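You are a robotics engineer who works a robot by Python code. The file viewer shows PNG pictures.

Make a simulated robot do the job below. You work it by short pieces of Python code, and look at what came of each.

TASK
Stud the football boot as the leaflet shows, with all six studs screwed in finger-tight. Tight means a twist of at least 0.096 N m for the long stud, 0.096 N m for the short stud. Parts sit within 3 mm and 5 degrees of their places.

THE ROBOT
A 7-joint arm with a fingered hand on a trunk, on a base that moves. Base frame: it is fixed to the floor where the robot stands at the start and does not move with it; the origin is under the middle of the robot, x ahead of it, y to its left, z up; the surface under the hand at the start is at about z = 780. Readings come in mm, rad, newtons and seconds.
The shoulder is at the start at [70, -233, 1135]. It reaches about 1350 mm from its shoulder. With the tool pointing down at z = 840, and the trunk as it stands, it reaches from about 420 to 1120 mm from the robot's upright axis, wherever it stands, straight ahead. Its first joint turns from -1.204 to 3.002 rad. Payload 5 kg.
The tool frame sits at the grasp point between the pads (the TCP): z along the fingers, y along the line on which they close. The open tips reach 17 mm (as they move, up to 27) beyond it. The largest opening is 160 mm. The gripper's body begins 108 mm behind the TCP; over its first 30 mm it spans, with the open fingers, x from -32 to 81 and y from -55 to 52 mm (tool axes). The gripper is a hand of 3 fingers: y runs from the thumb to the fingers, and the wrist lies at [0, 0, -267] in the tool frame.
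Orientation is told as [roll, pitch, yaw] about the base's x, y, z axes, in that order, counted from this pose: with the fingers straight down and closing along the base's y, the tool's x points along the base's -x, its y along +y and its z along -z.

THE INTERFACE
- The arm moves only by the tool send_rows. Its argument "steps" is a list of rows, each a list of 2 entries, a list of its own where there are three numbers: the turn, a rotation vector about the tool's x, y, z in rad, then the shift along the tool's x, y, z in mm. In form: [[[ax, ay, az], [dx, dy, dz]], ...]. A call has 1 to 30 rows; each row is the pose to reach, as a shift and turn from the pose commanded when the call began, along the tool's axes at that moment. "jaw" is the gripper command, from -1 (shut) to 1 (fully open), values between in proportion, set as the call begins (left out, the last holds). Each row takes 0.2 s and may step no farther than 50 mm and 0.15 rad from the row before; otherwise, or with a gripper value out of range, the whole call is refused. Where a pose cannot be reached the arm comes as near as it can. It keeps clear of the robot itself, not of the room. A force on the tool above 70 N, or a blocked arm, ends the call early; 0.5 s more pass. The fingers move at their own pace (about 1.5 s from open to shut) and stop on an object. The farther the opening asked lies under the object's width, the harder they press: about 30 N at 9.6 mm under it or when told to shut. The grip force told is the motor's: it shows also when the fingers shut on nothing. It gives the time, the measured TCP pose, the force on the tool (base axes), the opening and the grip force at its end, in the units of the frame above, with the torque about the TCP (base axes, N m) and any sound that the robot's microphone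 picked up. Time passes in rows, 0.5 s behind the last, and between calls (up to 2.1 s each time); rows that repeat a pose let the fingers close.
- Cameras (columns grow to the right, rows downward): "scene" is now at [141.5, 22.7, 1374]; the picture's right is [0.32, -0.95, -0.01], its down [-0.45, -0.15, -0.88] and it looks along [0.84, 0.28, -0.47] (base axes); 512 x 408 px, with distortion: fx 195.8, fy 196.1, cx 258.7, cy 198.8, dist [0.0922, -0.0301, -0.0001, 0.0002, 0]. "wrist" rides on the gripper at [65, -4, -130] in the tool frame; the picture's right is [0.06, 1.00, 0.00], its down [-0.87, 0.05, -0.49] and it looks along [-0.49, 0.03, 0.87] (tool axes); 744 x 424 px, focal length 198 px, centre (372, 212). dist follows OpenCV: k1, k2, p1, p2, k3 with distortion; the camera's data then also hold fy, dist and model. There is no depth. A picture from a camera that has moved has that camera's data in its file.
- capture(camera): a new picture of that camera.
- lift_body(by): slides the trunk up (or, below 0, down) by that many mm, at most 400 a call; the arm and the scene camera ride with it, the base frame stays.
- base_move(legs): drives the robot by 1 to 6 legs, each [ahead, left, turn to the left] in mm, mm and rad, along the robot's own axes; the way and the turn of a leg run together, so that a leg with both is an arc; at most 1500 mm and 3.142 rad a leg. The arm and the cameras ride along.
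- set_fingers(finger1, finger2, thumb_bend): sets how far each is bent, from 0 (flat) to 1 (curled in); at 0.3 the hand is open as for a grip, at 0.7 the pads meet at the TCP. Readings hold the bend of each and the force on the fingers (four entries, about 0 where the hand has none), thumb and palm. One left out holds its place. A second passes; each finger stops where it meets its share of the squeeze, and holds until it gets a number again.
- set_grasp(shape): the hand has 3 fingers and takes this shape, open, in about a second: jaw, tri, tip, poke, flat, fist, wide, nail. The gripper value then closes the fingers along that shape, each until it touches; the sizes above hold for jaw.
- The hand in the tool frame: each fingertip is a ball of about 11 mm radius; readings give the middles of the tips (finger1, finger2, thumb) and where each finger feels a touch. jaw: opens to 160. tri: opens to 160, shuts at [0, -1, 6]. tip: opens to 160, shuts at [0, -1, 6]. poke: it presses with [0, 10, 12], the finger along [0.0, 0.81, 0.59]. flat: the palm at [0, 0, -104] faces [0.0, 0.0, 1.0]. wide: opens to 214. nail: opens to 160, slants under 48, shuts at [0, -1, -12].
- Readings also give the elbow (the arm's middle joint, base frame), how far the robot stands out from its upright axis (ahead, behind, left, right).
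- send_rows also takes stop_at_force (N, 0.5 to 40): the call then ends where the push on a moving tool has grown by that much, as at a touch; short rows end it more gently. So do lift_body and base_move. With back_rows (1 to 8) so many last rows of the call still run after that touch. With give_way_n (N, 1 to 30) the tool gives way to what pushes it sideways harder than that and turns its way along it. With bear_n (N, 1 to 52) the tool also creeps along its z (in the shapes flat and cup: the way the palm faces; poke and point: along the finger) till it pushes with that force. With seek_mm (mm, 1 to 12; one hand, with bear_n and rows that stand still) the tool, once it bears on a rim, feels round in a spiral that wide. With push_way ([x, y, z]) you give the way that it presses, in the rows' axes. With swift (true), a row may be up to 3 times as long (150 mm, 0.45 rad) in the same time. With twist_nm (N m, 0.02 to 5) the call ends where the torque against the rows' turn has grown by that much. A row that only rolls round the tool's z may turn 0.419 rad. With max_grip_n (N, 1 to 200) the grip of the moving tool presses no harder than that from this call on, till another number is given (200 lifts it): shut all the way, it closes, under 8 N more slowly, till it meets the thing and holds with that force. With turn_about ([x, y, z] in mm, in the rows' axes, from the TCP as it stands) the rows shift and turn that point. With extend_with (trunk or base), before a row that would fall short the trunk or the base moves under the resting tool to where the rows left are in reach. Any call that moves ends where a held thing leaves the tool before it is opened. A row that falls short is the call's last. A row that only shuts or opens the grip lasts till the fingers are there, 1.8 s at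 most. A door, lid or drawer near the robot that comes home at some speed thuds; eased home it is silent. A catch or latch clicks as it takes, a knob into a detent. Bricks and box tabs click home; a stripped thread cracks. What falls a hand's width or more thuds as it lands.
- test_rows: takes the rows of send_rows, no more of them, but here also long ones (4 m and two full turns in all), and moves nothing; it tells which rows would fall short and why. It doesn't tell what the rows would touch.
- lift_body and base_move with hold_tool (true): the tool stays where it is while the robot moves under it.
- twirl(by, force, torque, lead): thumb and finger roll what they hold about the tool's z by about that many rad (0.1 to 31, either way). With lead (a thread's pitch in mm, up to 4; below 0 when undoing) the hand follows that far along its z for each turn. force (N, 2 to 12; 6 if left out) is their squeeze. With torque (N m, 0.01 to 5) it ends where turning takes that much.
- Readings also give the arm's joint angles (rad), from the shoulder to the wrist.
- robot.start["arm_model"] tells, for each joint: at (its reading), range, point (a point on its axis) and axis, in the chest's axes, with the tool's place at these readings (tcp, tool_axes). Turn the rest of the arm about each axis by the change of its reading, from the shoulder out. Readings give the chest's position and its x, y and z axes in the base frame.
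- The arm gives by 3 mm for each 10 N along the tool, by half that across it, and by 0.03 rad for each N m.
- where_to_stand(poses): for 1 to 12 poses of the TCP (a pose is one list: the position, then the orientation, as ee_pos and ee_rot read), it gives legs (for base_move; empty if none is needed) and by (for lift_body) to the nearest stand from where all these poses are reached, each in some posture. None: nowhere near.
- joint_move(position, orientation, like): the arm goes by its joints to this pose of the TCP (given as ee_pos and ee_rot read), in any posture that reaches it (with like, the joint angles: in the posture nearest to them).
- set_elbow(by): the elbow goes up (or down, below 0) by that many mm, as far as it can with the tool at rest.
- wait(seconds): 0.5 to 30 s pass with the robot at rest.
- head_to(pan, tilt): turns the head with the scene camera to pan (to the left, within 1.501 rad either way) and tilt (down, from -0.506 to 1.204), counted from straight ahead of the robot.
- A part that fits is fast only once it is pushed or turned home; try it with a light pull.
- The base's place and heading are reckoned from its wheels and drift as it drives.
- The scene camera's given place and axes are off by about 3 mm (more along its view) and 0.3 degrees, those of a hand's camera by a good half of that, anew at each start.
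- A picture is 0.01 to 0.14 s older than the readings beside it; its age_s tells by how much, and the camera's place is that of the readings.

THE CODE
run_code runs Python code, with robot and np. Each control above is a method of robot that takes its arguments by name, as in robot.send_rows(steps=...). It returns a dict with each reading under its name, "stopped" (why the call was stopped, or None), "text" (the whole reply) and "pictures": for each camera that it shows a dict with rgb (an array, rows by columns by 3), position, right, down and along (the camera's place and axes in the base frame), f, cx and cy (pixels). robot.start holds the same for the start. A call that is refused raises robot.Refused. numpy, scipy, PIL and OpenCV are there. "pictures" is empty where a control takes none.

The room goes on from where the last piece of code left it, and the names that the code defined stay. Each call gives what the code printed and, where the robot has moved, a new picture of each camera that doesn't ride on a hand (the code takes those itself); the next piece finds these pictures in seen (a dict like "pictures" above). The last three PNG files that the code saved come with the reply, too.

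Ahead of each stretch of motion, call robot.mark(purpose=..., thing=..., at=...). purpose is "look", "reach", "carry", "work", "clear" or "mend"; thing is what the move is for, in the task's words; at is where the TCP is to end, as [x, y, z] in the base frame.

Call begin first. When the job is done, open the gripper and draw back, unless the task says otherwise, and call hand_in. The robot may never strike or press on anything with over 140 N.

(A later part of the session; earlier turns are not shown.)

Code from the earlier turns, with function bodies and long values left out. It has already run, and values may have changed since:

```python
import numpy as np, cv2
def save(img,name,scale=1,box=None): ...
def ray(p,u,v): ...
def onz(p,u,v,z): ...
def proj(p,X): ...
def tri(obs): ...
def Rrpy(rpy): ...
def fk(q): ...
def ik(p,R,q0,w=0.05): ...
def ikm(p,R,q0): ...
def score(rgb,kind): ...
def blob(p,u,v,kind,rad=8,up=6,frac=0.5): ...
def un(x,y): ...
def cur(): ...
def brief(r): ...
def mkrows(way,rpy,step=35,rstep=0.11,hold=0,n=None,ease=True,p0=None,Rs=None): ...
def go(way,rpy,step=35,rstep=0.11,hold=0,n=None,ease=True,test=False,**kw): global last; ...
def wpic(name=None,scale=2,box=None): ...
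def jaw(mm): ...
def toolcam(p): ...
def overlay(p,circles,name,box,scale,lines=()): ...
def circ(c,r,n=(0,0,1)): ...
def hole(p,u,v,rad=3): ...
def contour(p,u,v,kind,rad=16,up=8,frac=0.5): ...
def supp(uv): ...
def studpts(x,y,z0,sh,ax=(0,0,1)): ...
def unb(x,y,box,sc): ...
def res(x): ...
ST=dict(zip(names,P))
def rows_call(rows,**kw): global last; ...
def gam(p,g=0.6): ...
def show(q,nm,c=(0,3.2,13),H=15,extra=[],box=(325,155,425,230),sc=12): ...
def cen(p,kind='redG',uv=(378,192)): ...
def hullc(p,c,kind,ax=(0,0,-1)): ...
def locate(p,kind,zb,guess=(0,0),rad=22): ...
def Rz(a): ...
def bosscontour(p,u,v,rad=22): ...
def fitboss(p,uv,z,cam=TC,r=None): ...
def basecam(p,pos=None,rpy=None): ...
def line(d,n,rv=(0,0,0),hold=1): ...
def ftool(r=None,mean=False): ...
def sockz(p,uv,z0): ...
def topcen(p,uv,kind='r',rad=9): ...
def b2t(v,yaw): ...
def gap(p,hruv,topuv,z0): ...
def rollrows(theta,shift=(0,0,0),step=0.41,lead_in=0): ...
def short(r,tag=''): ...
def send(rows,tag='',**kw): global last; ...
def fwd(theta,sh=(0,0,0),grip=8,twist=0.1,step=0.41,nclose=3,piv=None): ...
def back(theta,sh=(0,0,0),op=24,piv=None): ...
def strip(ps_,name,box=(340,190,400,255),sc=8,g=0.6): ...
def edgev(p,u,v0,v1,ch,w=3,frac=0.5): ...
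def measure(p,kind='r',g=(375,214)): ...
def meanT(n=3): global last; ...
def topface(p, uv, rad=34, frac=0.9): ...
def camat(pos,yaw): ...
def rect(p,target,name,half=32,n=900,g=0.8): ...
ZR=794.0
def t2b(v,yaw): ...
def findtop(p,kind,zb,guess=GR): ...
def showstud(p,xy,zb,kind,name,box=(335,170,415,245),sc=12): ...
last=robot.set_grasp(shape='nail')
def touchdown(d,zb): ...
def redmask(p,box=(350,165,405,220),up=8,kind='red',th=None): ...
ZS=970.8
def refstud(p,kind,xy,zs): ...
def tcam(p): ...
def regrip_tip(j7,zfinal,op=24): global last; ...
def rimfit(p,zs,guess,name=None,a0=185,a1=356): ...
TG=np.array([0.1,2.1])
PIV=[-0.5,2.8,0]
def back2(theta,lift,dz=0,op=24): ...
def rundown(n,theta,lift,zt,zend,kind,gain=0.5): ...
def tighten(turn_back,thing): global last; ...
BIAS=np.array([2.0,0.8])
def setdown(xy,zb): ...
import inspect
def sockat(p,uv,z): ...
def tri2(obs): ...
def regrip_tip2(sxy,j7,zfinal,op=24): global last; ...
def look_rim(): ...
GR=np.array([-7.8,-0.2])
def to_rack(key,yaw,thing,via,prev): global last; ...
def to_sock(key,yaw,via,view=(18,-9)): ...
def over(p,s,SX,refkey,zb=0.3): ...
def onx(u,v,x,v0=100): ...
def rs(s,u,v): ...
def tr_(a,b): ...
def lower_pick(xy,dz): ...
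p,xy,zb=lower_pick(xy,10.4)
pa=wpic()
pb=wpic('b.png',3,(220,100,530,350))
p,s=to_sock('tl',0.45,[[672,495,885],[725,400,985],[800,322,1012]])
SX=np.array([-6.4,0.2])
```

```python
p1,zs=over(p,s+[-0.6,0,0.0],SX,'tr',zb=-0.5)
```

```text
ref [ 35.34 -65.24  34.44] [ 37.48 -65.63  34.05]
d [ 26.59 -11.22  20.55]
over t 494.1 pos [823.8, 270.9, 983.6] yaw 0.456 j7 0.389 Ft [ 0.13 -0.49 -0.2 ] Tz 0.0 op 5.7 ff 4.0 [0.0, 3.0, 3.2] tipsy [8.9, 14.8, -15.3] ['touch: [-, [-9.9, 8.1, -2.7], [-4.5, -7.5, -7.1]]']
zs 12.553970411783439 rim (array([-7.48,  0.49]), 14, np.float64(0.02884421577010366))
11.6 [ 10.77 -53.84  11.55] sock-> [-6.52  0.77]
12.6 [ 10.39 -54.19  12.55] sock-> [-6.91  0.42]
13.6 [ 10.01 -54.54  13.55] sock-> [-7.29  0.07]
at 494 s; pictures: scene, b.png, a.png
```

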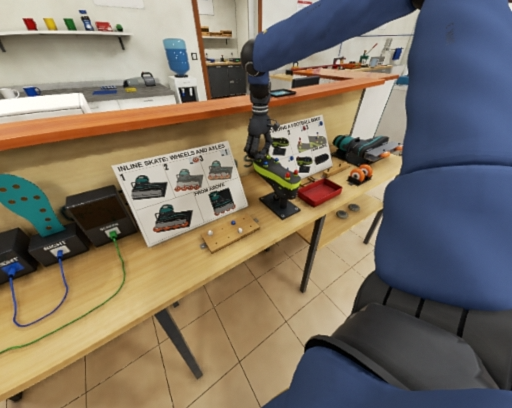

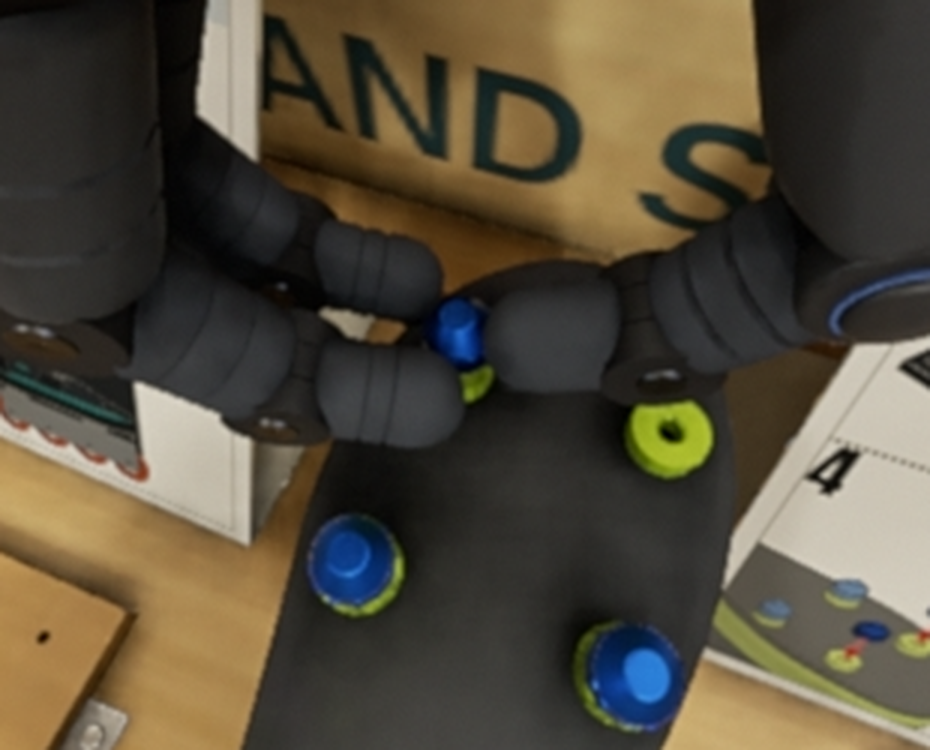

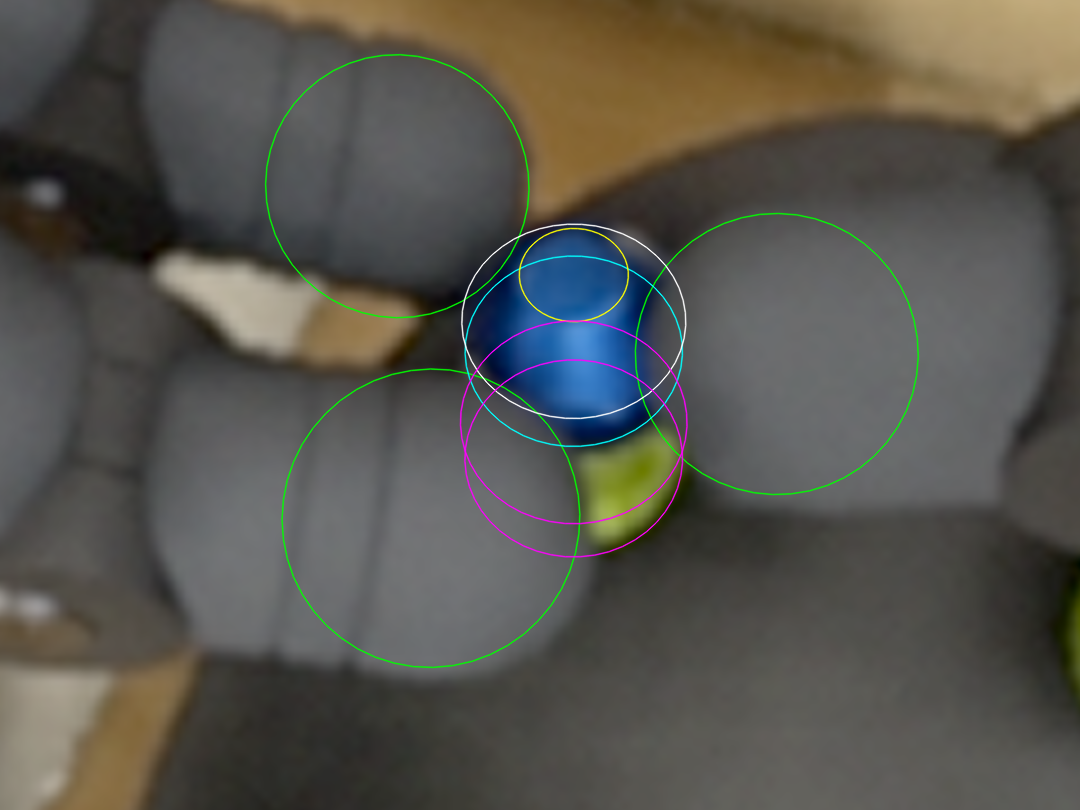

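```python
rows=[[[0,0,0],[-0.2,0.2,z]] for z in (1.5,3,4,5,6,7,8,9,10)]
send(rows,'lower',stop_at_force=1.8)
p2=wpic();zs=basecam(p2)['e'][2]-ZS;print(zs,last['stopped'])
show(p2,'a.png',c=(*SX,-0.5),H=11.8,extra=[(circ([*SX,zs],10.1),(255,0,255)),(circ([*SX,zs+7.5],10.1),(255,0,255))],box=(315,160,435,250),sc=9)
try: print(rimfit(p2,zs,SX,a0=185,a1=270))
except Exception as e: print(e)
```

```text
lower t 495.8 pos [824.0, 272.3, 978.9] yaw 0.456 j7 0.393 Ft [1.   2.05 0.1 ] Tz 0.0 op 5.7 ff 2.9 [0.0, 2.8, 1.3] tipsy [10.1, 16.3, -15.3] ['touch: [-, [-9.0, 9.6, -1.8], [-4.1, -7.5, -3.5]]', "stopped in row 6: the force on the tool changed by as much as was asked; the commanded pose now lies on the row's line, as far along as the tool got"]
7.334502087716487 stopped in row 6: the force on the tool changed by as much as was asked; the commanded pose now lies on the row's line, as far along as the tool got
(array([-6.81,  0.01]), 13, np.float64(0.13780166648365827))
at 496 s; pictures: scene, a.png
```

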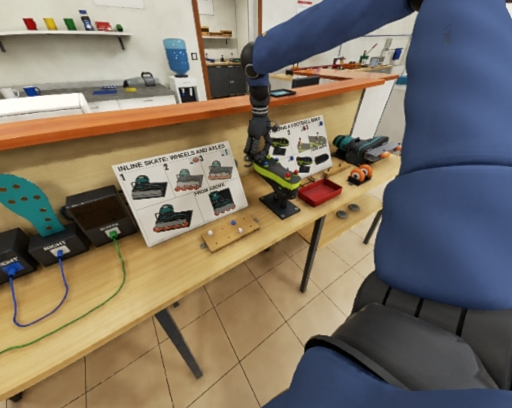

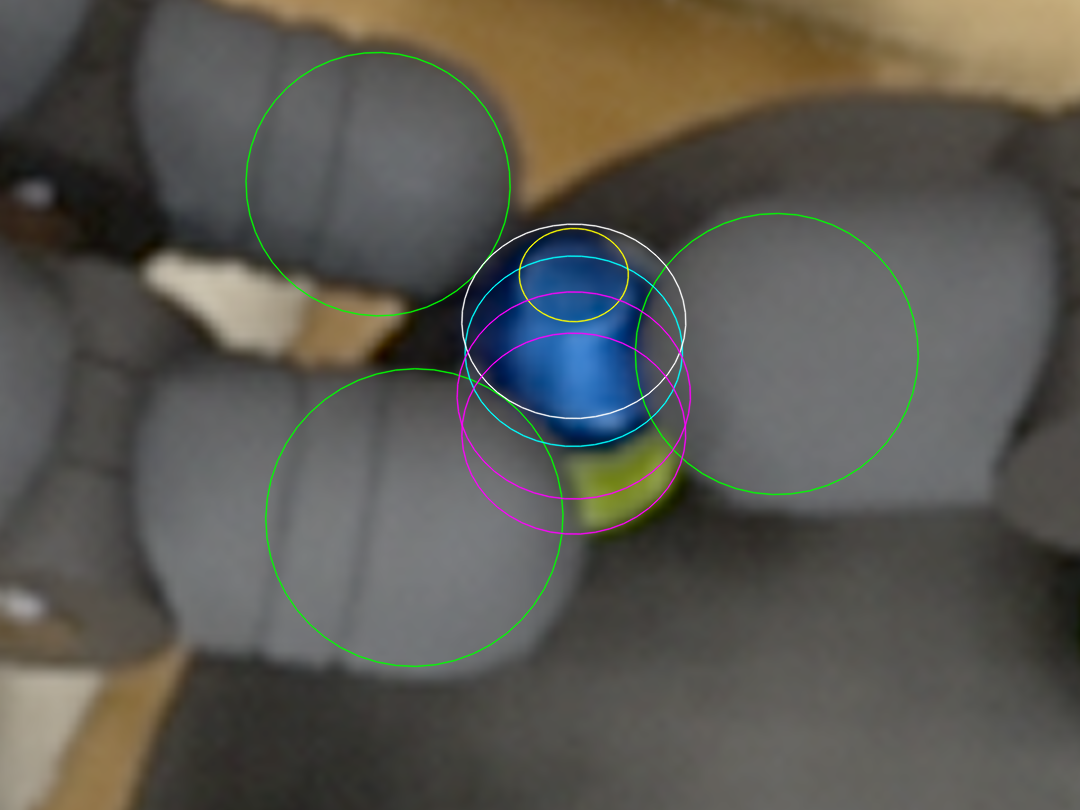

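```python
robot.mark(purpose="work",thing="short blue stud in the left toe socket",at=list(last['ee_pos']))
send(rollrows(2.45,step=0.2),'turn',bear_n=1.5,turn_about=[-6.8,1.0,0],twist_nm=0.1)
p3=wpic('b.png',3,(220,100,530,350));zs=basecam(p3)['e'][2]-ZS;print(zs,last['stopped'])
show(p3,'a.png',c=(*SX,0.3),H=11.8,extra=[(circ([*SX,zs],10.1),(255,0,255)),(circ([*SX,zs+7.5],10.1),(255,0,255))],box=(315,160,435,250),sc=9)
try: print(rimfit(p3,zs,SX,a0=185,a1=270))
except Exception as e: print(e)
```

```text
turn t 498.9 pos [831.4, 280.9, 976.8] yaw -2.001 j7 2.779 Ft [-3.25  0.37 -3.69] Tz 0.0 op 5.9 ff 3.8 [0.0, 4.8, 4.6] tipsy [8.5, 16.3, -16.5] ['touch: [-, [-8.9, 9.5, -2.3], [-5.7, -8.1, -3.5]]']
6.12591950765659 None
(array([-6.78, -0.65]), 10, np.float64(0.04875839393442673))
at 499 s; pictures: scene, b.png, a.png
```

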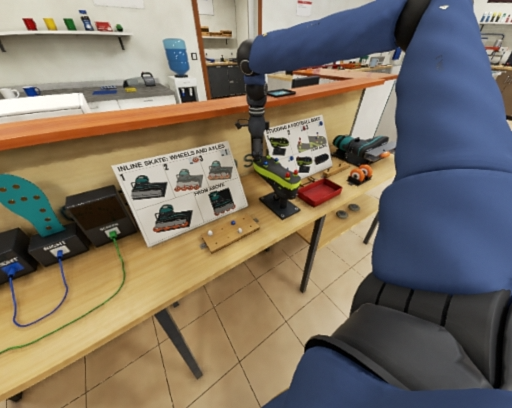

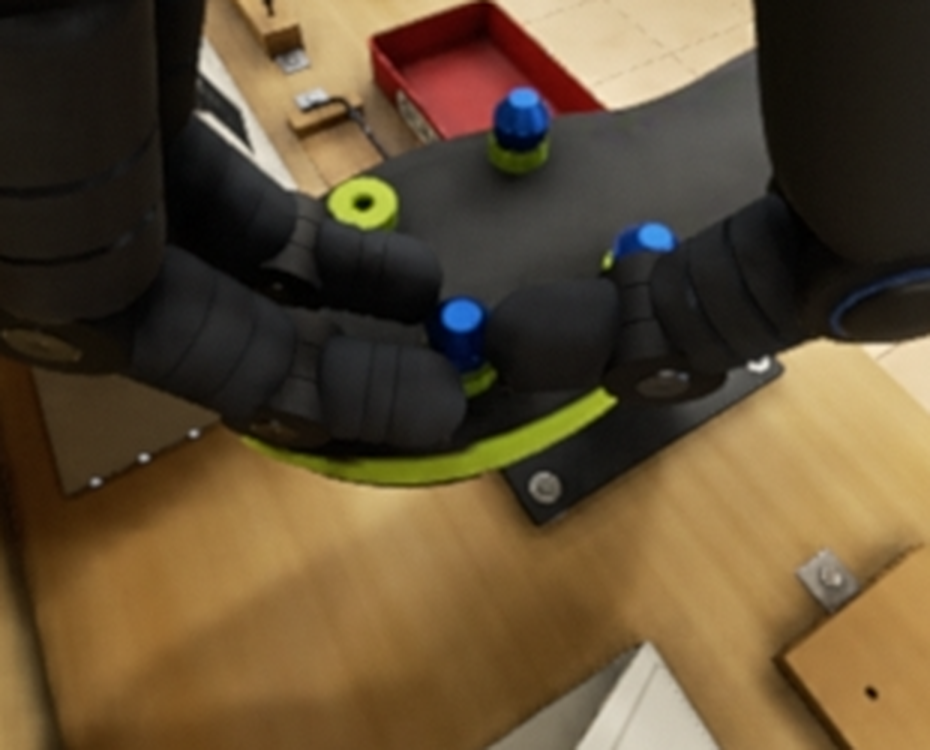

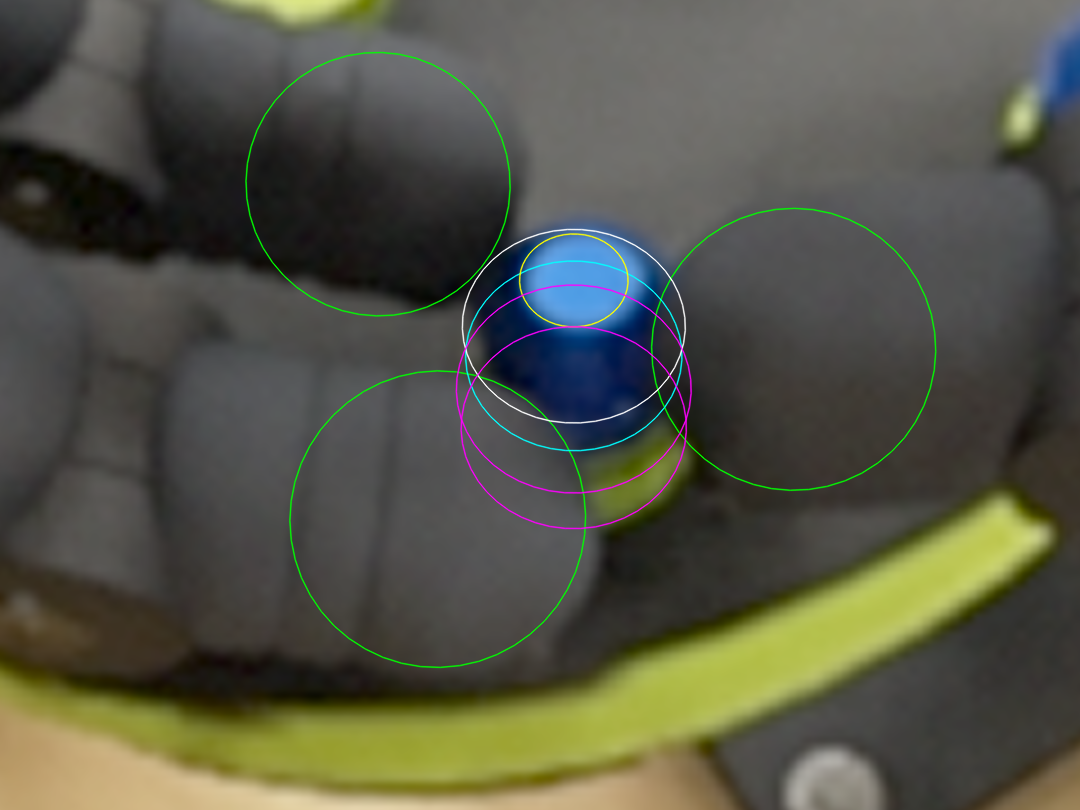

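```python
def regrip_toe(sxy,j7,zfinal,op=22):
    global last
    z=last['ee_pos'][2];up=1020-z;d=np.array(sxy)-TG
    send([[[0,0,0],[0,0,0]],[[0,0,0],[0,0,-up*0.15]],[[0,0,0],[d[0]*.3,d[1]*.3,-up*0.55]],[[0,0,0],[d[0],d[1],-up]]],'up',jaw=jaw(26),max_grip_n=8)
    q=wpic()
    last=robot.set_grasp(shape='tip');short(last)
    th=j7-last['joint angles'][6];dz=(up+z+last['ee_pos'][2])/2-zfinal
    a=-3.69
    rows=rollrows(a)
    rows+=[[[0,0,a-0.14*(i+1)],[0,0,dz*s]] for i,s in enumerate((0.3,0.7,1))]
    a-=0.42;n=int(np.ceil(abs(th-a)/0.41))
    rows+=[[[0,0,a+(th-a)*i/n],[0,0,dz]] for i in range(1,n+1)]
    rows.append(rows[-1])
    send(rows,'swing',jaw=jaw(op),turn_about=PIV)
    return q
robot.mark(purpose="reach",thing="short blue stud in the left toe socket",at=[828,275,988])
q=regrip_toe([-6.6,-0.4],-2.7,988.3)
p,zs,xy,ok=look_rim()
strip([q,p],'a.png',box=(330,170,410,275),sc=7);save(np.rot90(p['rgb'],2),'b.png',3,(220,60,530,350))
```

```text
up t 502.0 pos [825.4, 276.3, 1020.4] yaw -1.993 j7 2.772 Ft [-0.53 -0.2   0.  ] Tz 0.01 op 25.3 ff 0.1 [0.0, 0.1, 0.1] tipsy [23.1, 22.6, -24.7] []
 t 502.9 pos [825.8, 275.9, 1019.1] yaw -1.993 j7 2.772 Ft [ 0.32 -0.03  0.4 ] Tz -0.02 op 153.4 ff 0.2 [0.0, 0.0, 0.0] tipsy [86.4, 87.3, -87.9] []
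swing t 506.9 pos [828.9, 276.3, 988.6] yaw -2.802 j7 -2.498 Ft [-0.   0.  -0.9] Tz 0.01 op 21.5 ff 0.0 [0.0, 0.0, 0.1] tipsy [21.5, 21.3, -22.9] []
   plane 17.6 stud [-0.52  1.65] 12 0.04
at 507 s; pictures: scene, a.png, b.png
```

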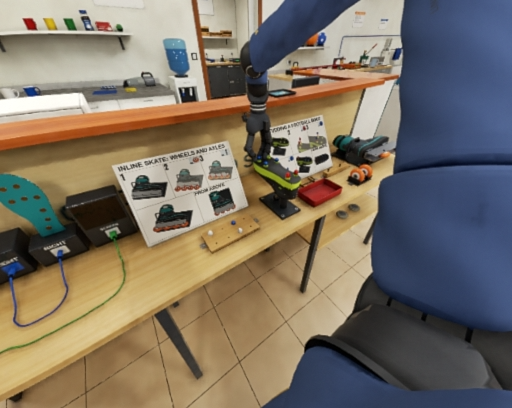

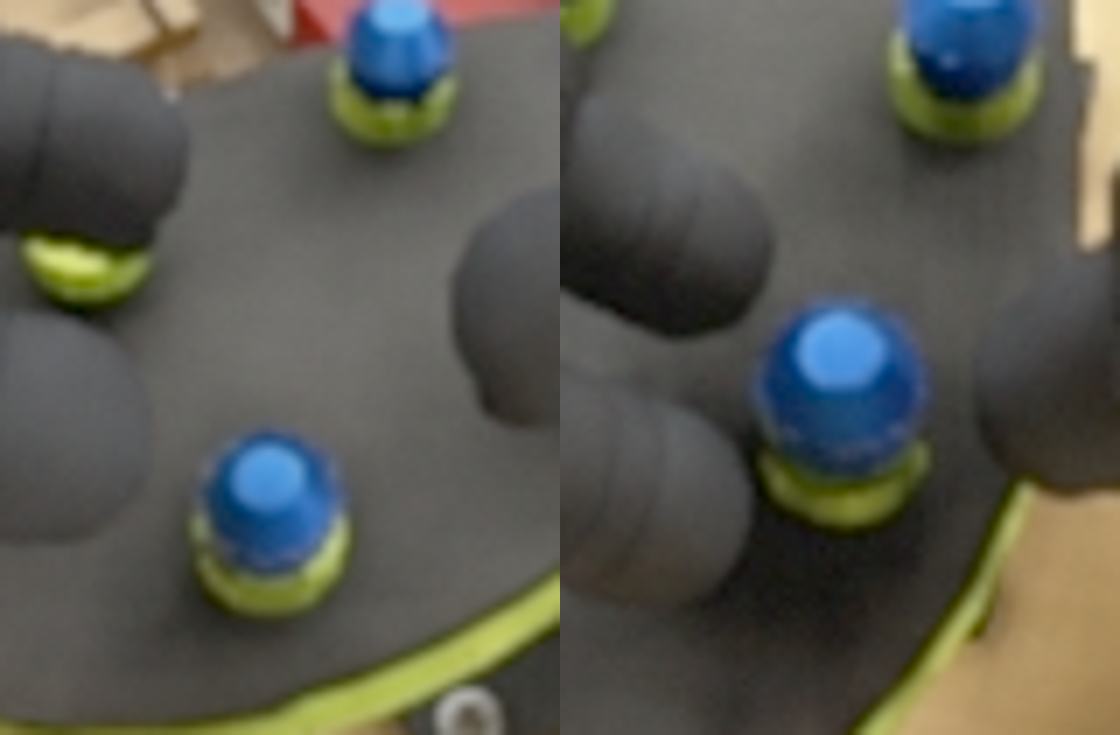

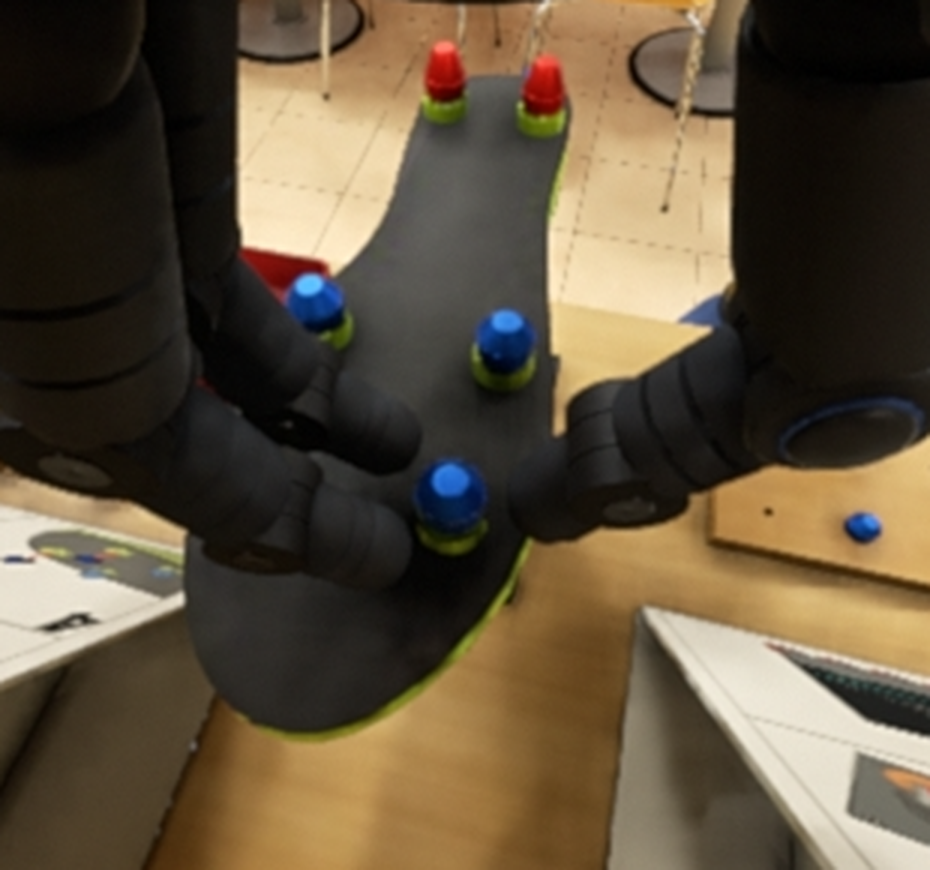

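```python
exec(inspect.getsource(back2).replace('op=24','op=22'))
robot.mark(purpose="work",thing="screw the short blue stud into the left toe socket",at=[828,275,986])
sh=rundown(4,5.5,0,17.0,15.0,'b')
if not last['stopped'] and last['opening']>15:
    p,zs,xy,ok=look_rim()
else: p=wpic()
strip(sh+[p],'a.png',box=(345,195,395,268),sc=6)
```

```text
plane 17.6 stud [-0.54  1.59] 9 0.04
fwd t 511.9 pos [826.4, 277.4, 988.7] yaw -2.026 j7 2.782 Ft [ 0.33 -1.83  0.41] Tz 0.03 op 5.4 ff 7.0 [5.0, 4.1, 6.3] tipsy [12.2, 11.2, -14.0] ['touch: [[7.7, 7.9, 5.2], [-7.9, 6.8, 6.3], [1.2, -5.7, 6.2]]']
back t 516.5 pos [828.0, 277.0, 988.3] yaw -2.8 j7 -2.503 Ft [-0.58 -0.74  0.6 ] Tz 0.0 op 21.1 ff 0.0 [0.0, 0.0, 0.0] tipsy [22.0, 22.7, -23.3] []
   plane 17.4 stud [-0.37  1.94] 13 0.04
fwd t 521.3 pos [825.6, 276.1, 986.8] yaw -2.024 j7 2.777 Ft [ 1.05  2.16 -0.11] Tz 0.0 op 5.8 ff 8.5 [4.7, 4.8, 4.9] tipsy [9.9, 12.0, -14.9] ['touch: [[7.3, 6.3, 6.0], [-7.9, 6.9, 6.7], [-0.5, -4.7, 5.4]]']
back t 525.9 pos [828.3, 277.8, 986.3] yaw -2.802 j7 -2.499 Ft [ 0.2  -0.56 -0.9 ] Tz 0.01 op 21.5 ff 0.1 [0.1, 0.0, 0.0] tipsy [21.2, 22.1, -22.6] []
   plane 15.2 stud [-0.5   1.22] 12 0.1
fwd t 531.0 pos [824.5, 277.8, 987.5] yaw -2.028 j7 2.787 Ft [-2.36 -2.3  -0.58] Tz 0.02 op 4.5 ff 7.8 [4.5, 4.4, 7.8] tipsy [13.0, 13.4, -12.8] ['touch: [[7.7, 8.9, 5.7], [-8.6, 9.0, 5.9], [-0.1, -4.2, 4.7]]']
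back t 535.8 pos [826.7, 279.2, 985.5] yaw -2.802 j7 -2.498 Ft [-0.56 -0.2   0.4 ] Tz -0.03 op 21.6 ff 0.1 [0.1, 0.0, 0.0] tipsy [20.3, 21.6, -23.3] []
   plane 14.6 stud [-0.53  2.23] 17 0.06
fwd t 540.8 pos [826.4, 276.2, 985.2] yaw -2.026 j7 2.784 Ft [ 2.2  -1.64 -0.5 ] Tz 0.06 op 5.3 ff 8.4 [5.4, 3.5, 7.8] tipsy [11.1, 14.2, -13.8] ['touch: [[8.1, 6.6, 6.4], [-8.5, 9.1, 6.0], [-0.5, -5.0, 4.4]]']
back t 545.5 pos [826.9, 277.2, 986.6] yaw -2.803 j7 -2.496 Ft [-0.64  0.3   0.11] Tz 0.0 op 22.2 ff 0.1 [0.0, 0.0, 0.0] tipsy [22.1, 21.8, -22.9] []
   plane 16.4 stud [0.56 1.75] 14 0.06
at 545 s; pictures: scene, a.png
```

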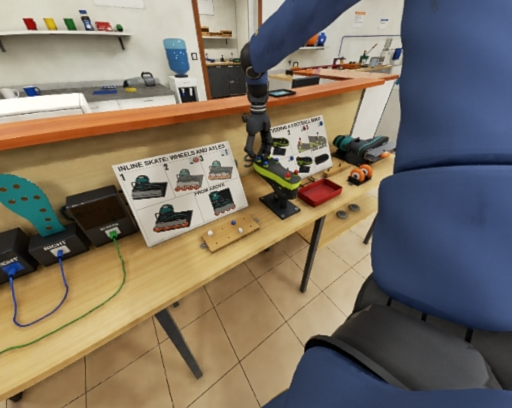

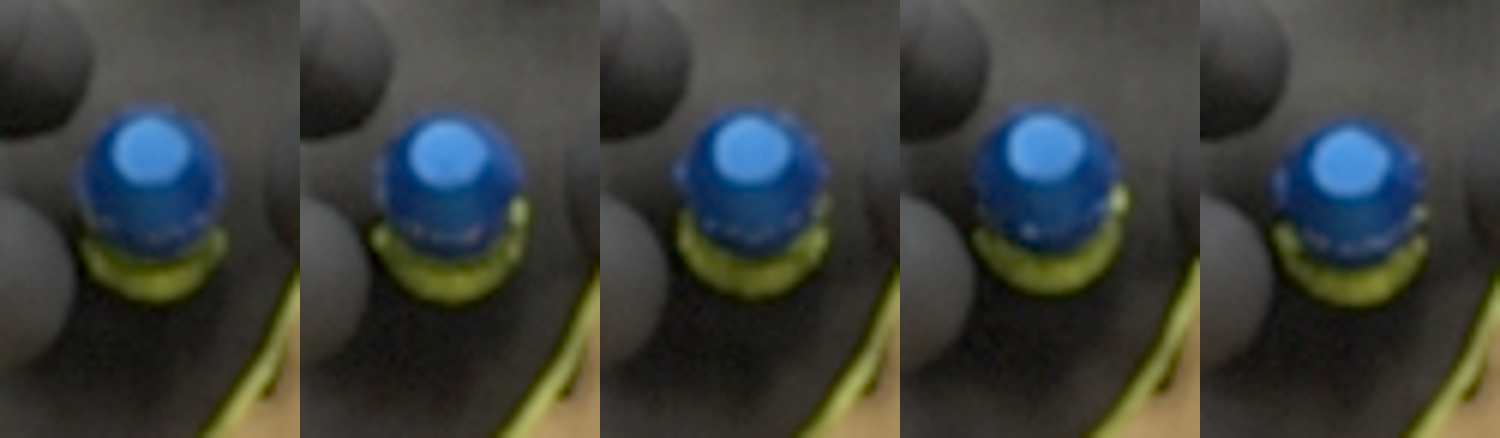

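```python
def final_turn(xy,zs,fast,thing):
    robot.mark(purpose="work",thing=thing,at=list(last['ee_pos']))
    d=np.clip((xy-TG)*0.5,-1,1);sh=[float(d[0]),float(d[1]),float(np.clip((zs-14.6)*0.6,-1,1.2))]
    rows=[[[0,0,0],sh]]*3+rollrows(fast,sh)
    n=30-len(rows);st=min(0.15,(5.45-fast)/n)
    rows+=[[[0,0,fast+st*i],sh] for i in range(1,n+1)]
    j0=last['joint angles'][6]
    send(rows,'final',jaw=-1,max_grip_n=14,twist_nm=0.13,turn_about=PIV)
    print('turned',last['joint angles'][6]-j0)
    pa=wpic();meanT(1);return pa
pa=final_turn(xy,zs,2.0,"tighten the short blue stud in the left toe socket")
strip([p,pa],'a.png',box=(340,200,400,268),sc=8)
```

```text
final t 548.5 pos [833.1, 273.1, 985.5] yaw 1.007 j7 -0.218 Ft [-2.57 -2.75  0.11] Tz 0.12 op 4.4 ff 13.9 [9.6, 6.3, 13.6] tipsy [10.5, 12.2, -13.7] ['touch: [[7.8, 7.2, 6.4], [-8.1, 7.1, 5.0], [0.6, -5.0, 5.1]]', 'stopped in row 12: the torque grew by the amount asked; the commanded pose is now the measured one']
turned 2.278
T [[0.03], [0.0], [0.07]] F [-2.75 -3.28 -0.14]
at 549 s; pictures: scene, a.png
```

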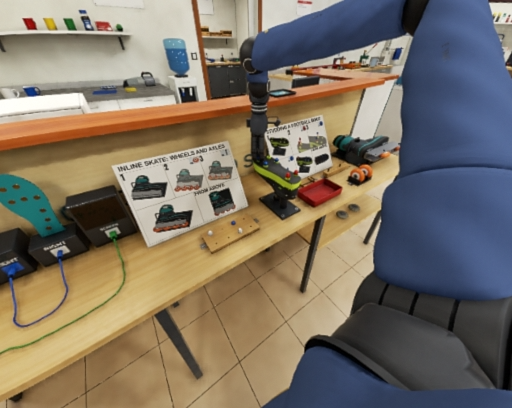

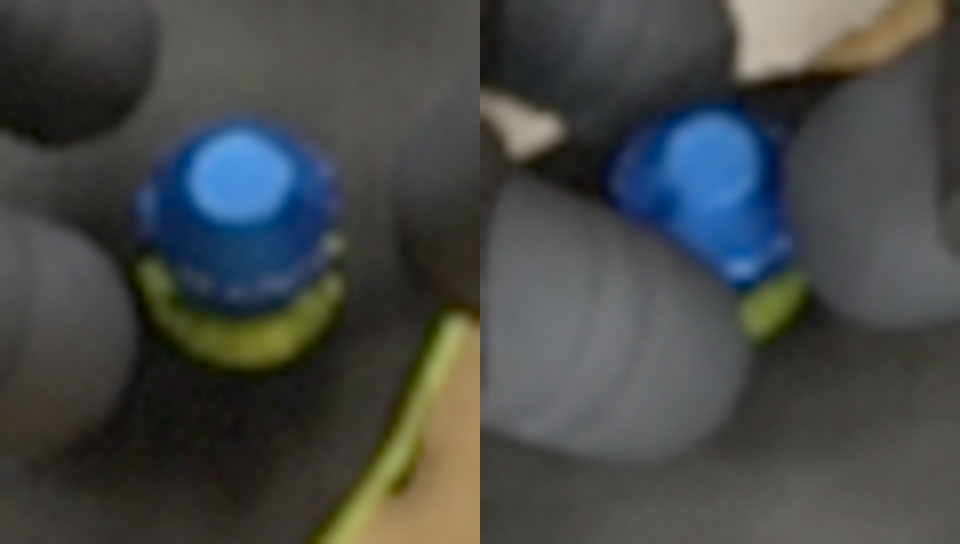

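```python
send([[[0,0,0.03*i],[0,0,0]] for i in range(1,9)],'nudge',twist_nm=0.08,turn_about=PIV)
meanT(2)
pb=wpic('b.png',3,(220,60,530,350));strip([pa,pb],'a.png',box=(340,200,400,268),sc=8)
```

```text
nudge t 551.4 pos [831.1, 270.8, 984.2] yaw 0.775 j7 0.023 Ft [ 1.94 -3.41  0.12] Tz 0.12 op 4.3 ff 14.0 [12.3, 7.3, 11.6] tipsy [7.9, 13.4, -13.7] ['touch: [[8.2, 7.8, 5.0], [-8.2, 9.5, 6.4], [-0.5, -5.3, 5.0]]']
T [[0.04, 0.02], [0.01, -0.03], [0.12, 0.1]] F [ 1.6  -2.75 -0.09]
at 552 s; pictures: scene, b.png, a.png
```

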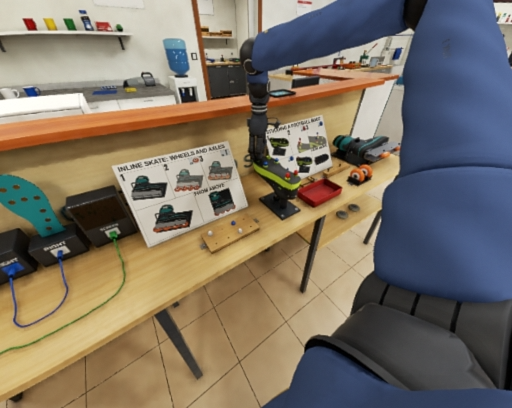

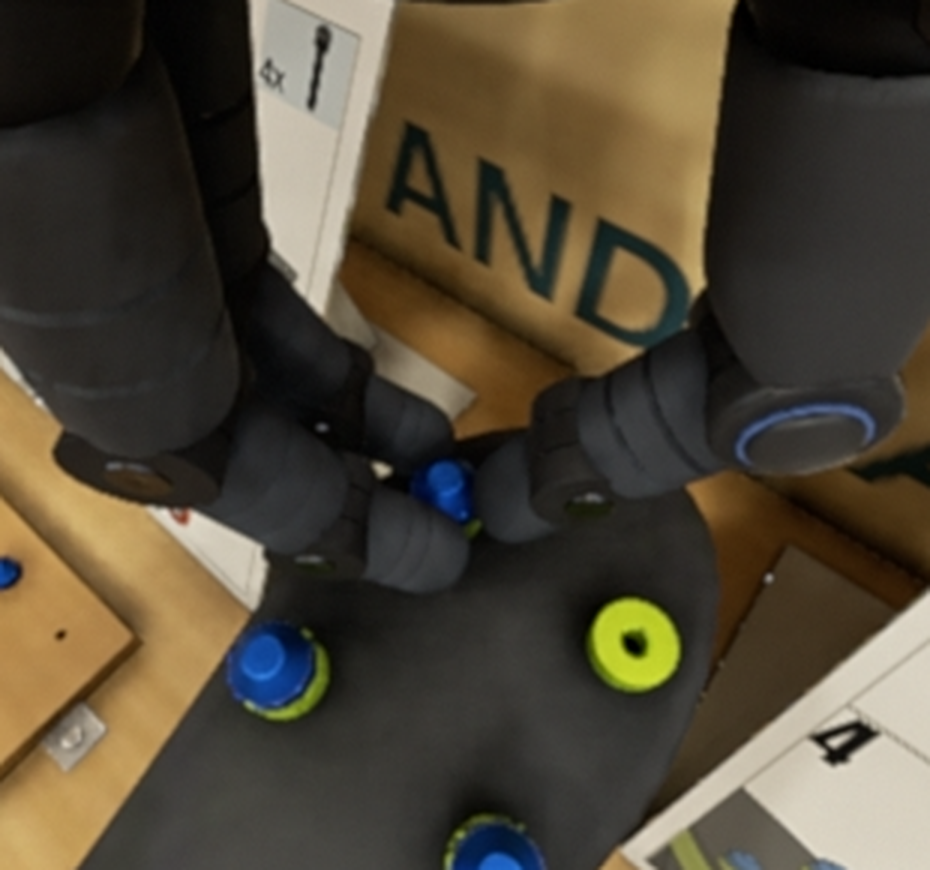

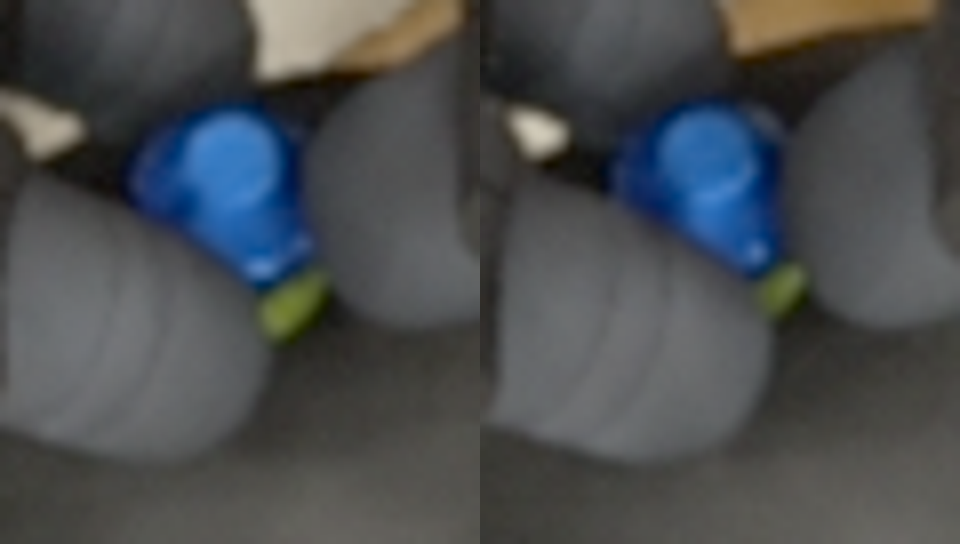

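```python
send([[[0,0,0.04*i],[0,0,0]] for i in range(1,10)],'nudge',twist_nm=0.07,turn_about=PIV)
meanT(2)
pc=wpic();strip([pb,pc],'a.png',box=(340,200,400,268),sc=8)
```

```text
nudge t 554.1 pos [831.2, 272.2, 984.7] yaw 0.604 j7 0.187 Ft [-0.04 -4.52 -0.4 ] Tz 0.14 op 4.0 ff 13.8 [12.7, 7.8, 12.8] tipsy [5.4, 13.4, -13.7] ['touch: [[8.0, 5.9, 5.4], [-8.3, 9.3, 6.0], [0.6, -5.3, 5.5]]', 'stopped in row 5: the torque grew by the amount asked; the commanded pose is now the measured one']
T [[-0.01, 0.01], [-0.04, -0.05], [0.11, 0.09]] F [-0.84 -3.46  0.03]
at 555 s; pictures: scene, a.png
```

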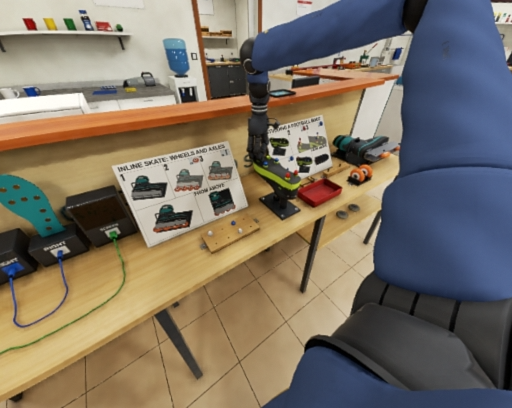

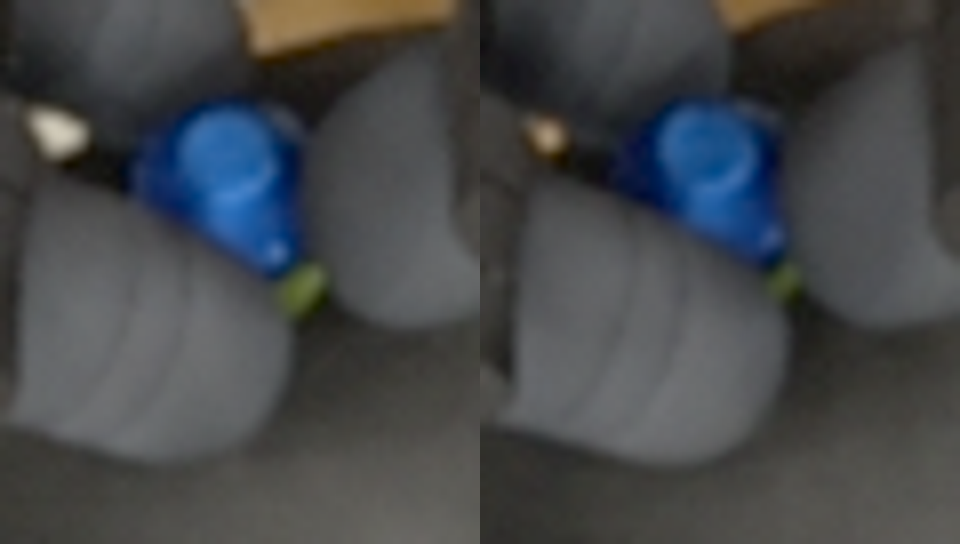

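```python
send([[[0,0,0],[0,0,0]]],'open',jaw=jaw(14))
p,zs,xy,ok=look_rim()
d=np.clip((xy-TG)*0.6,-1.2,1.2) if ok else np.zeros(2)
send([[[0,0,0],[d[0],d[1],0]]]*4,'grip',jaw=-1,max_grip_n=16)
pa=wpic()
if all(t is not None and t[2]<10 for t in last.get('touch',[None])):
    send([[[0,0,0.04*i],[0,0,0]] for i in range(1,12)],'tight',twist_nm=0.18,turn_about=PIV)
    meanT(2)
strip([p,pa,wpic()],'a.png',box=(340,200,400,268),sc=8)
```

```text
open t 556.5 pos [831.1, 272.3, 985.0] yaw 0.602 j7 0.188 Ft [ 0.64  0.31 -1.1 ] Tz -0.01 op 12.5 ff 0.0 [0.2, 0.1, 0.0] tipsy [12.6, 17.6, -19.5] ['mean force: [0.66, -1.57, -0.24]']
   plane 14.0 stud [-1.59  2.33] 13 0.09
grip t 557.8 pos [831.4, 271.3, 984.2] yaw 0.6 j7 0.188 Ft [0.38 0.86 0.2 ] Tz -0.02 op 3.8 ff 10.8 [5.7, 5.1, 10.6] tipsy [10.2, 12.7, -14.1] ['mean force: [-0.9, -0.06, 0.35]', 'touch: [[7.6, 5.9, 5.4], [-7.8, 8.1, 5.5], [0.4, -5.0, 5.1]]']
tight t 561.1 pos [828.8, 271.4, 983.9] yaw 0.164 j7 0.628 Ft [ 2.48 -3.95 -0.57] Tz 0.08 op 2.5 ff 16.2 [13.6, 6.6, 14.0] tipsy [7.7, 12.3, -12.7] ['touch: [[9.1, 4.8, 13.0], [-7.4, 7.7, 6.9], [-1.8, -3.4, 4.7]]']
T [[-0.01, 0.0], [0.1, 0.11], [0.12, 0.09]] F [ 2.07 -4.38  0.12]
at 562 s; pictures: scene, a.png
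```

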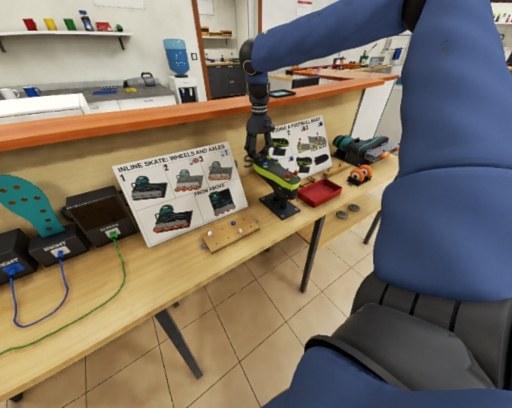

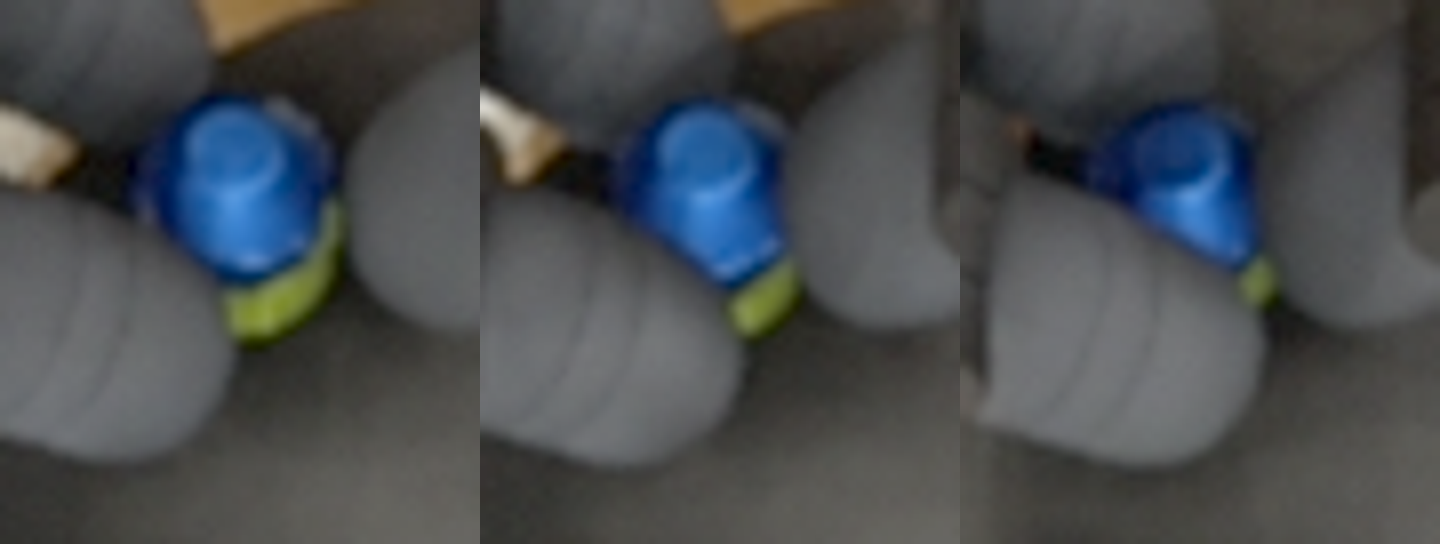

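```python
robot.mark(purpose="mend",thing="tighten the short blue stud in the left toe socket",at=[829,271,985.5])
send([[[0,0,0],[0,0,0]],[[0,0,0],[0,0,-1.6]],[[0,0,0],[0,0,-1.6]]],'open',jaw=jaw(20))
p,zs,xy,ok=look_rim()
d=np.clip((xy-TG)*0.6,-1.2,1.2) if ok else np.zeros(2)
send([[[0,0,0],[d[0],d[1],0]]]*5,'grip',jaw=-1,max_grip_n=15)
pa=wpic()
if all(t is not None and t[2]<10 for t in last.get('touch',[None])):
    send([[[0,0,0.05*i],[0,0,0]] for i in range(1,17)],'tight',twist_nm=0.16,turn_about=PIV)
    meanT(2)
strip([p,pa,wpic()],'a.png',box=(340,200,400,268),sc=8)
```

```text
open t 564.3 pos [830.2, 270.4, 987.1] yaw 0.162 j7 0.63 Ft [-0.34  0.25 -0.2 ] Tz 0.01 op 22.7 ff 0.2 [0.0, 0.0, 0.0] tipsy [20.2, 21.2, -23.1] []
   plane 15.7 stud [0.09 3.08] 26 0.07
grip t 566.3 pos [830.7, 271.8, 986.4] yaw 0.162 j7 0.632 Ft [-1.56  0.25  0.19] Tz -0.03 op 6.0 ff 10.3 [4.3, 4.2, 7.1] tipsy [11.1, 9.9, -15.0] ['mean force: [0.17, 1.36, -0.06]', 'touch: [[8.5, 7.1, 6.0], [-7.5, 5.8, 6.1], [0.4, -6.1, 6.2]]']
tight t 570.9 pos [828.1, 273.1, 987.0] yaw -0.453 j7 1.246 Ft [-0.63 -0.14  0.4 ] Tz 0.09 op 4.9 ff 15.8 [12.3, 9.6, 12.3] tipsy [7.1, 10.9, -15.0] ['touch: [[8.1, 5.1, 5.9], [-8.5, 7.0, 7.1], [0.1, -5.6, 6.1]]', 'stopped in row 13: the torque grew by the amount asked; the commanded pose is now the measured one']
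T [[-0.07, -0.05], [-0.01, 0.01], [0.12, 0.09]] F [-1.75 -0.97  0.24]
at 572 s; pictures: scene, a.png
```

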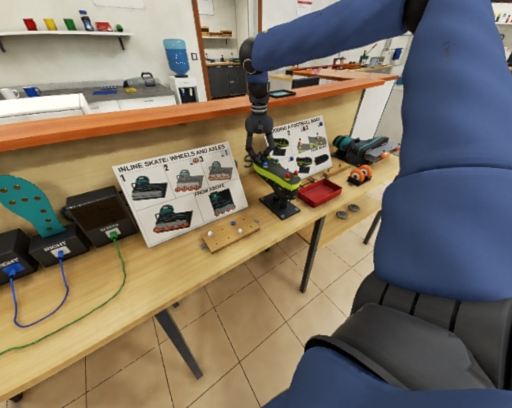

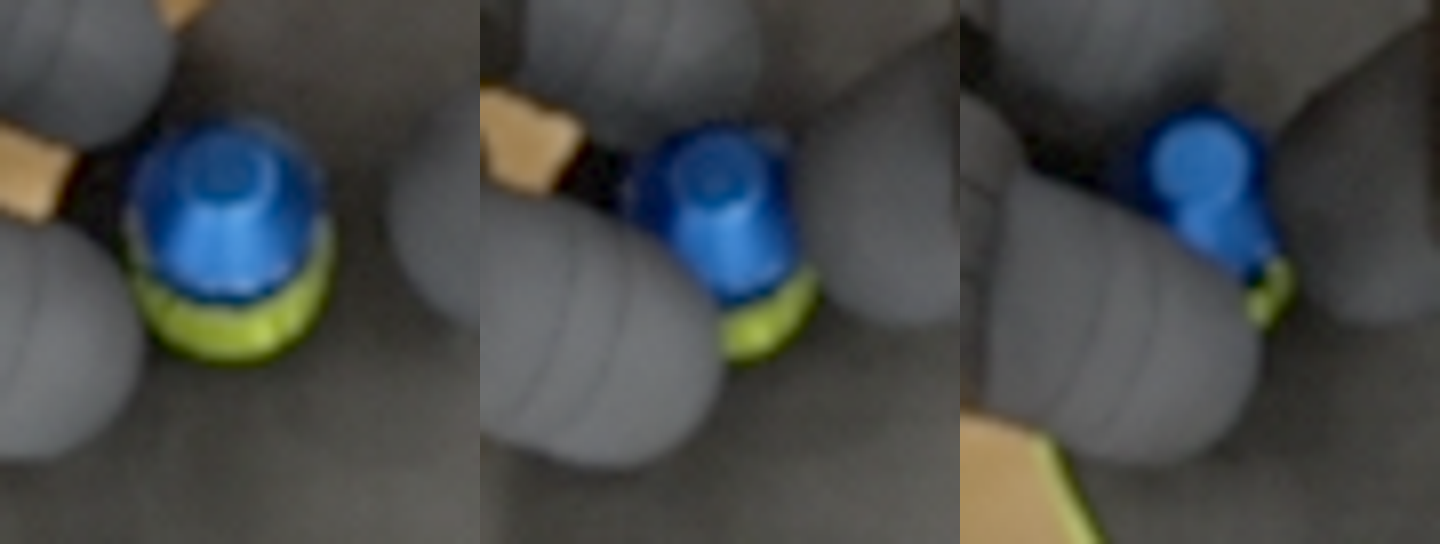

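```python
send([[[0,0,0.035*i],[0,0,0]] for i in range(1,5)],'nudge',twist_nm=0.13,turn_about=PIV)
meanT(2)
print(last['text'])
```

```text
nudge t 573.1 pos [826.9, 272.3, 986.0] yaw -0.585 j7 1.375 Ft [ 2.11  0.64 -0.1 ] Tz 0.18 op 4.9 ff 14.5 [11.8, 8.7, 11.7] tipsy [7.1, 12.3, -14.6] ['touch: [[8.3, 4.3, 6.3], [-8.4, 7.0, 6.8], [-0.1, -6.1, 7.5]]']
T [[-0.01, -0.02], [-0.02, -0.02], [0.16, 0.17]] F [2.62 0.52 0.14]
t: 574.1
ee_pos: [827.0, 272.3, 985.9]
ee_rot: [-0.01, 0.001, -0.585]
wrist_force: [-2.6, 1.9, 0.4]
mean force: [-1.9, 1.88, -0.14]
ft_torque: [-0.02, -0.02, 0.17]
opening: 4.9
finger_force: 14.8
shape: tip
bend: [0.71, 0.69, 0.68]
finger forces: [11.8, 8.9, 0.1, 0.1, 11.8, 0.0]
fingertips: [[15.0, 7.1, 5.3], [-14.5, 12.3, 7.4], [-0.1, -14.6, 3.8]]
touch: [[8.5, 4.2, 5.8], [-9.9, 7.0, 6.9], [0.2, -6.2, 5.6]]
joint angles: [-0.672, 2.316, 0.553, 1.635, -1.272, 0.536, 1.374]
elbow: [432.0, 95.9, 1431.0]
trunk travel left (down, up): [-532.0, 408.0]
robot x, y, heading: [-24.2, 647.6, 0.205]
stands out: [826.0, 280.0, 280.0, 740.0]
chest position: [-20.2, 642.5, 1140.8]
chest axes: [[0.9799, 0.1993, -0.0038], [-0.1993, 0.9799, 0.005], [0.0047, -0.0042, 1.0]]
head pan, tilt: [-0.648, 0.648]
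at 574 s; pictures: scene
```

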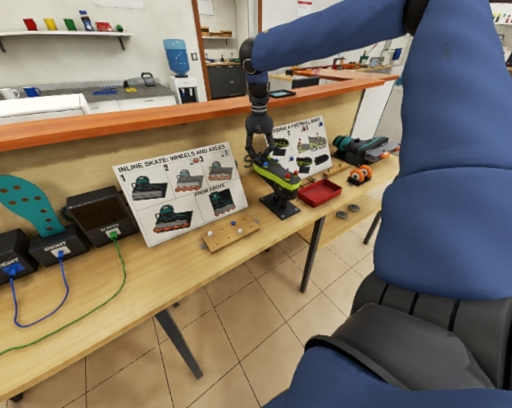

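```python
def to_rack2(key,yaw,thing,via,prev,away):
    global last
    e=np.array(last['ee_pos']);robot.mark(purpose="clear",thing=prev,at=[e[0]+away[0],e[1]+away[1],1020])
    up=1020-e[2];a=b2t(away,last['ee_rot'][2])
    send([[[0,0,0],[0,0,0]],[[0,0,0],[0,0,-up*0.2]],[[0,0,0],[0,0,-up*0.6]],[[0,0,0],[a[0]*.3,a[1]*.3,-up*0.9]],[[0,0,0],[a[0],a[1],-up]]],'up',jaw=jaw(24),max_grip_n=12)
    pk=wpic('c.png',3,(220,60,530,350))
    tgt=ST[key]+BIAS-t2b(GR,yaw)
    robot.mark(purpose="reach",thing=thing,at=[tgt[0],tgt[1],793])
    last=robot.set_grasp(shape='nail');short(last)
    rows=mkrows(via+[[*tgt,850],[*tgt,804]],[0,0,yaw],step=32,rstep=0.135,hold=1)
    t=robot.test_rows(steps=rows)['text'].split('\n')[0];print(len(rows),t)
    if not t.startswith('every'): return None,None,None
    send(rows,'go',jaw=jaw(26))
    p=wpic('b.png',3,(220,100,530,350));zb=basecam(p)['e'][2]-ZR
    xy,e=locate(p,'b',zb,guess=GR,rad=20);print('zb',zb,'stud',xy,e)
    show(p,'a.png',c=(*xy,zb),H=11.8,box=(315,150,435,240),sc=10)
    return p,zb,xy
p,zb,xy=to_rack2('b2',-0.45,"last short blue stud on the rack",[[735,340,1008],[675,440,910]],"short blue stud in the left toe socket",[-38,14])
```

```text
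up t 576.4 pos [789.1, 288.2, 1022.3] yaw -0.588 j7 1.44 Ft [-0.17  0.11 -0.8 ] Tz -0.01 op 23.9 ff 0.1 [0.0, 0.0, 0.0] tipsy [22.3, 22.9, -23.5] []
 t 577.3 pos [789.2, 287.2, 1018.9] yaw -0.589 j7 1.438 Ft [-0.28  0.67 -0.01] Tz -0.02 op 159.0 ff 0.0 [0.0, 0.0, 0.0] tipsy [87.7, 88.2, -91.1] []
15 every row is in reach
go t 580.6 pos [671.5, 466.6, 804.8] yaw -0.457 j7 1.864 Ft [0.44 0.67 0.1 ] Tz 0.04 op 26.1 ff 0.0 [0.0, 0.1, 0.1] tipsy [23.6, 23.4, -25.2] []
zb 11.465839005488306 stud [-6.18 -2.19] [ 0.35 -0.35 -0.03  0.12]
at 581 s; pictures: scene, c.png, b.png, a.png
```

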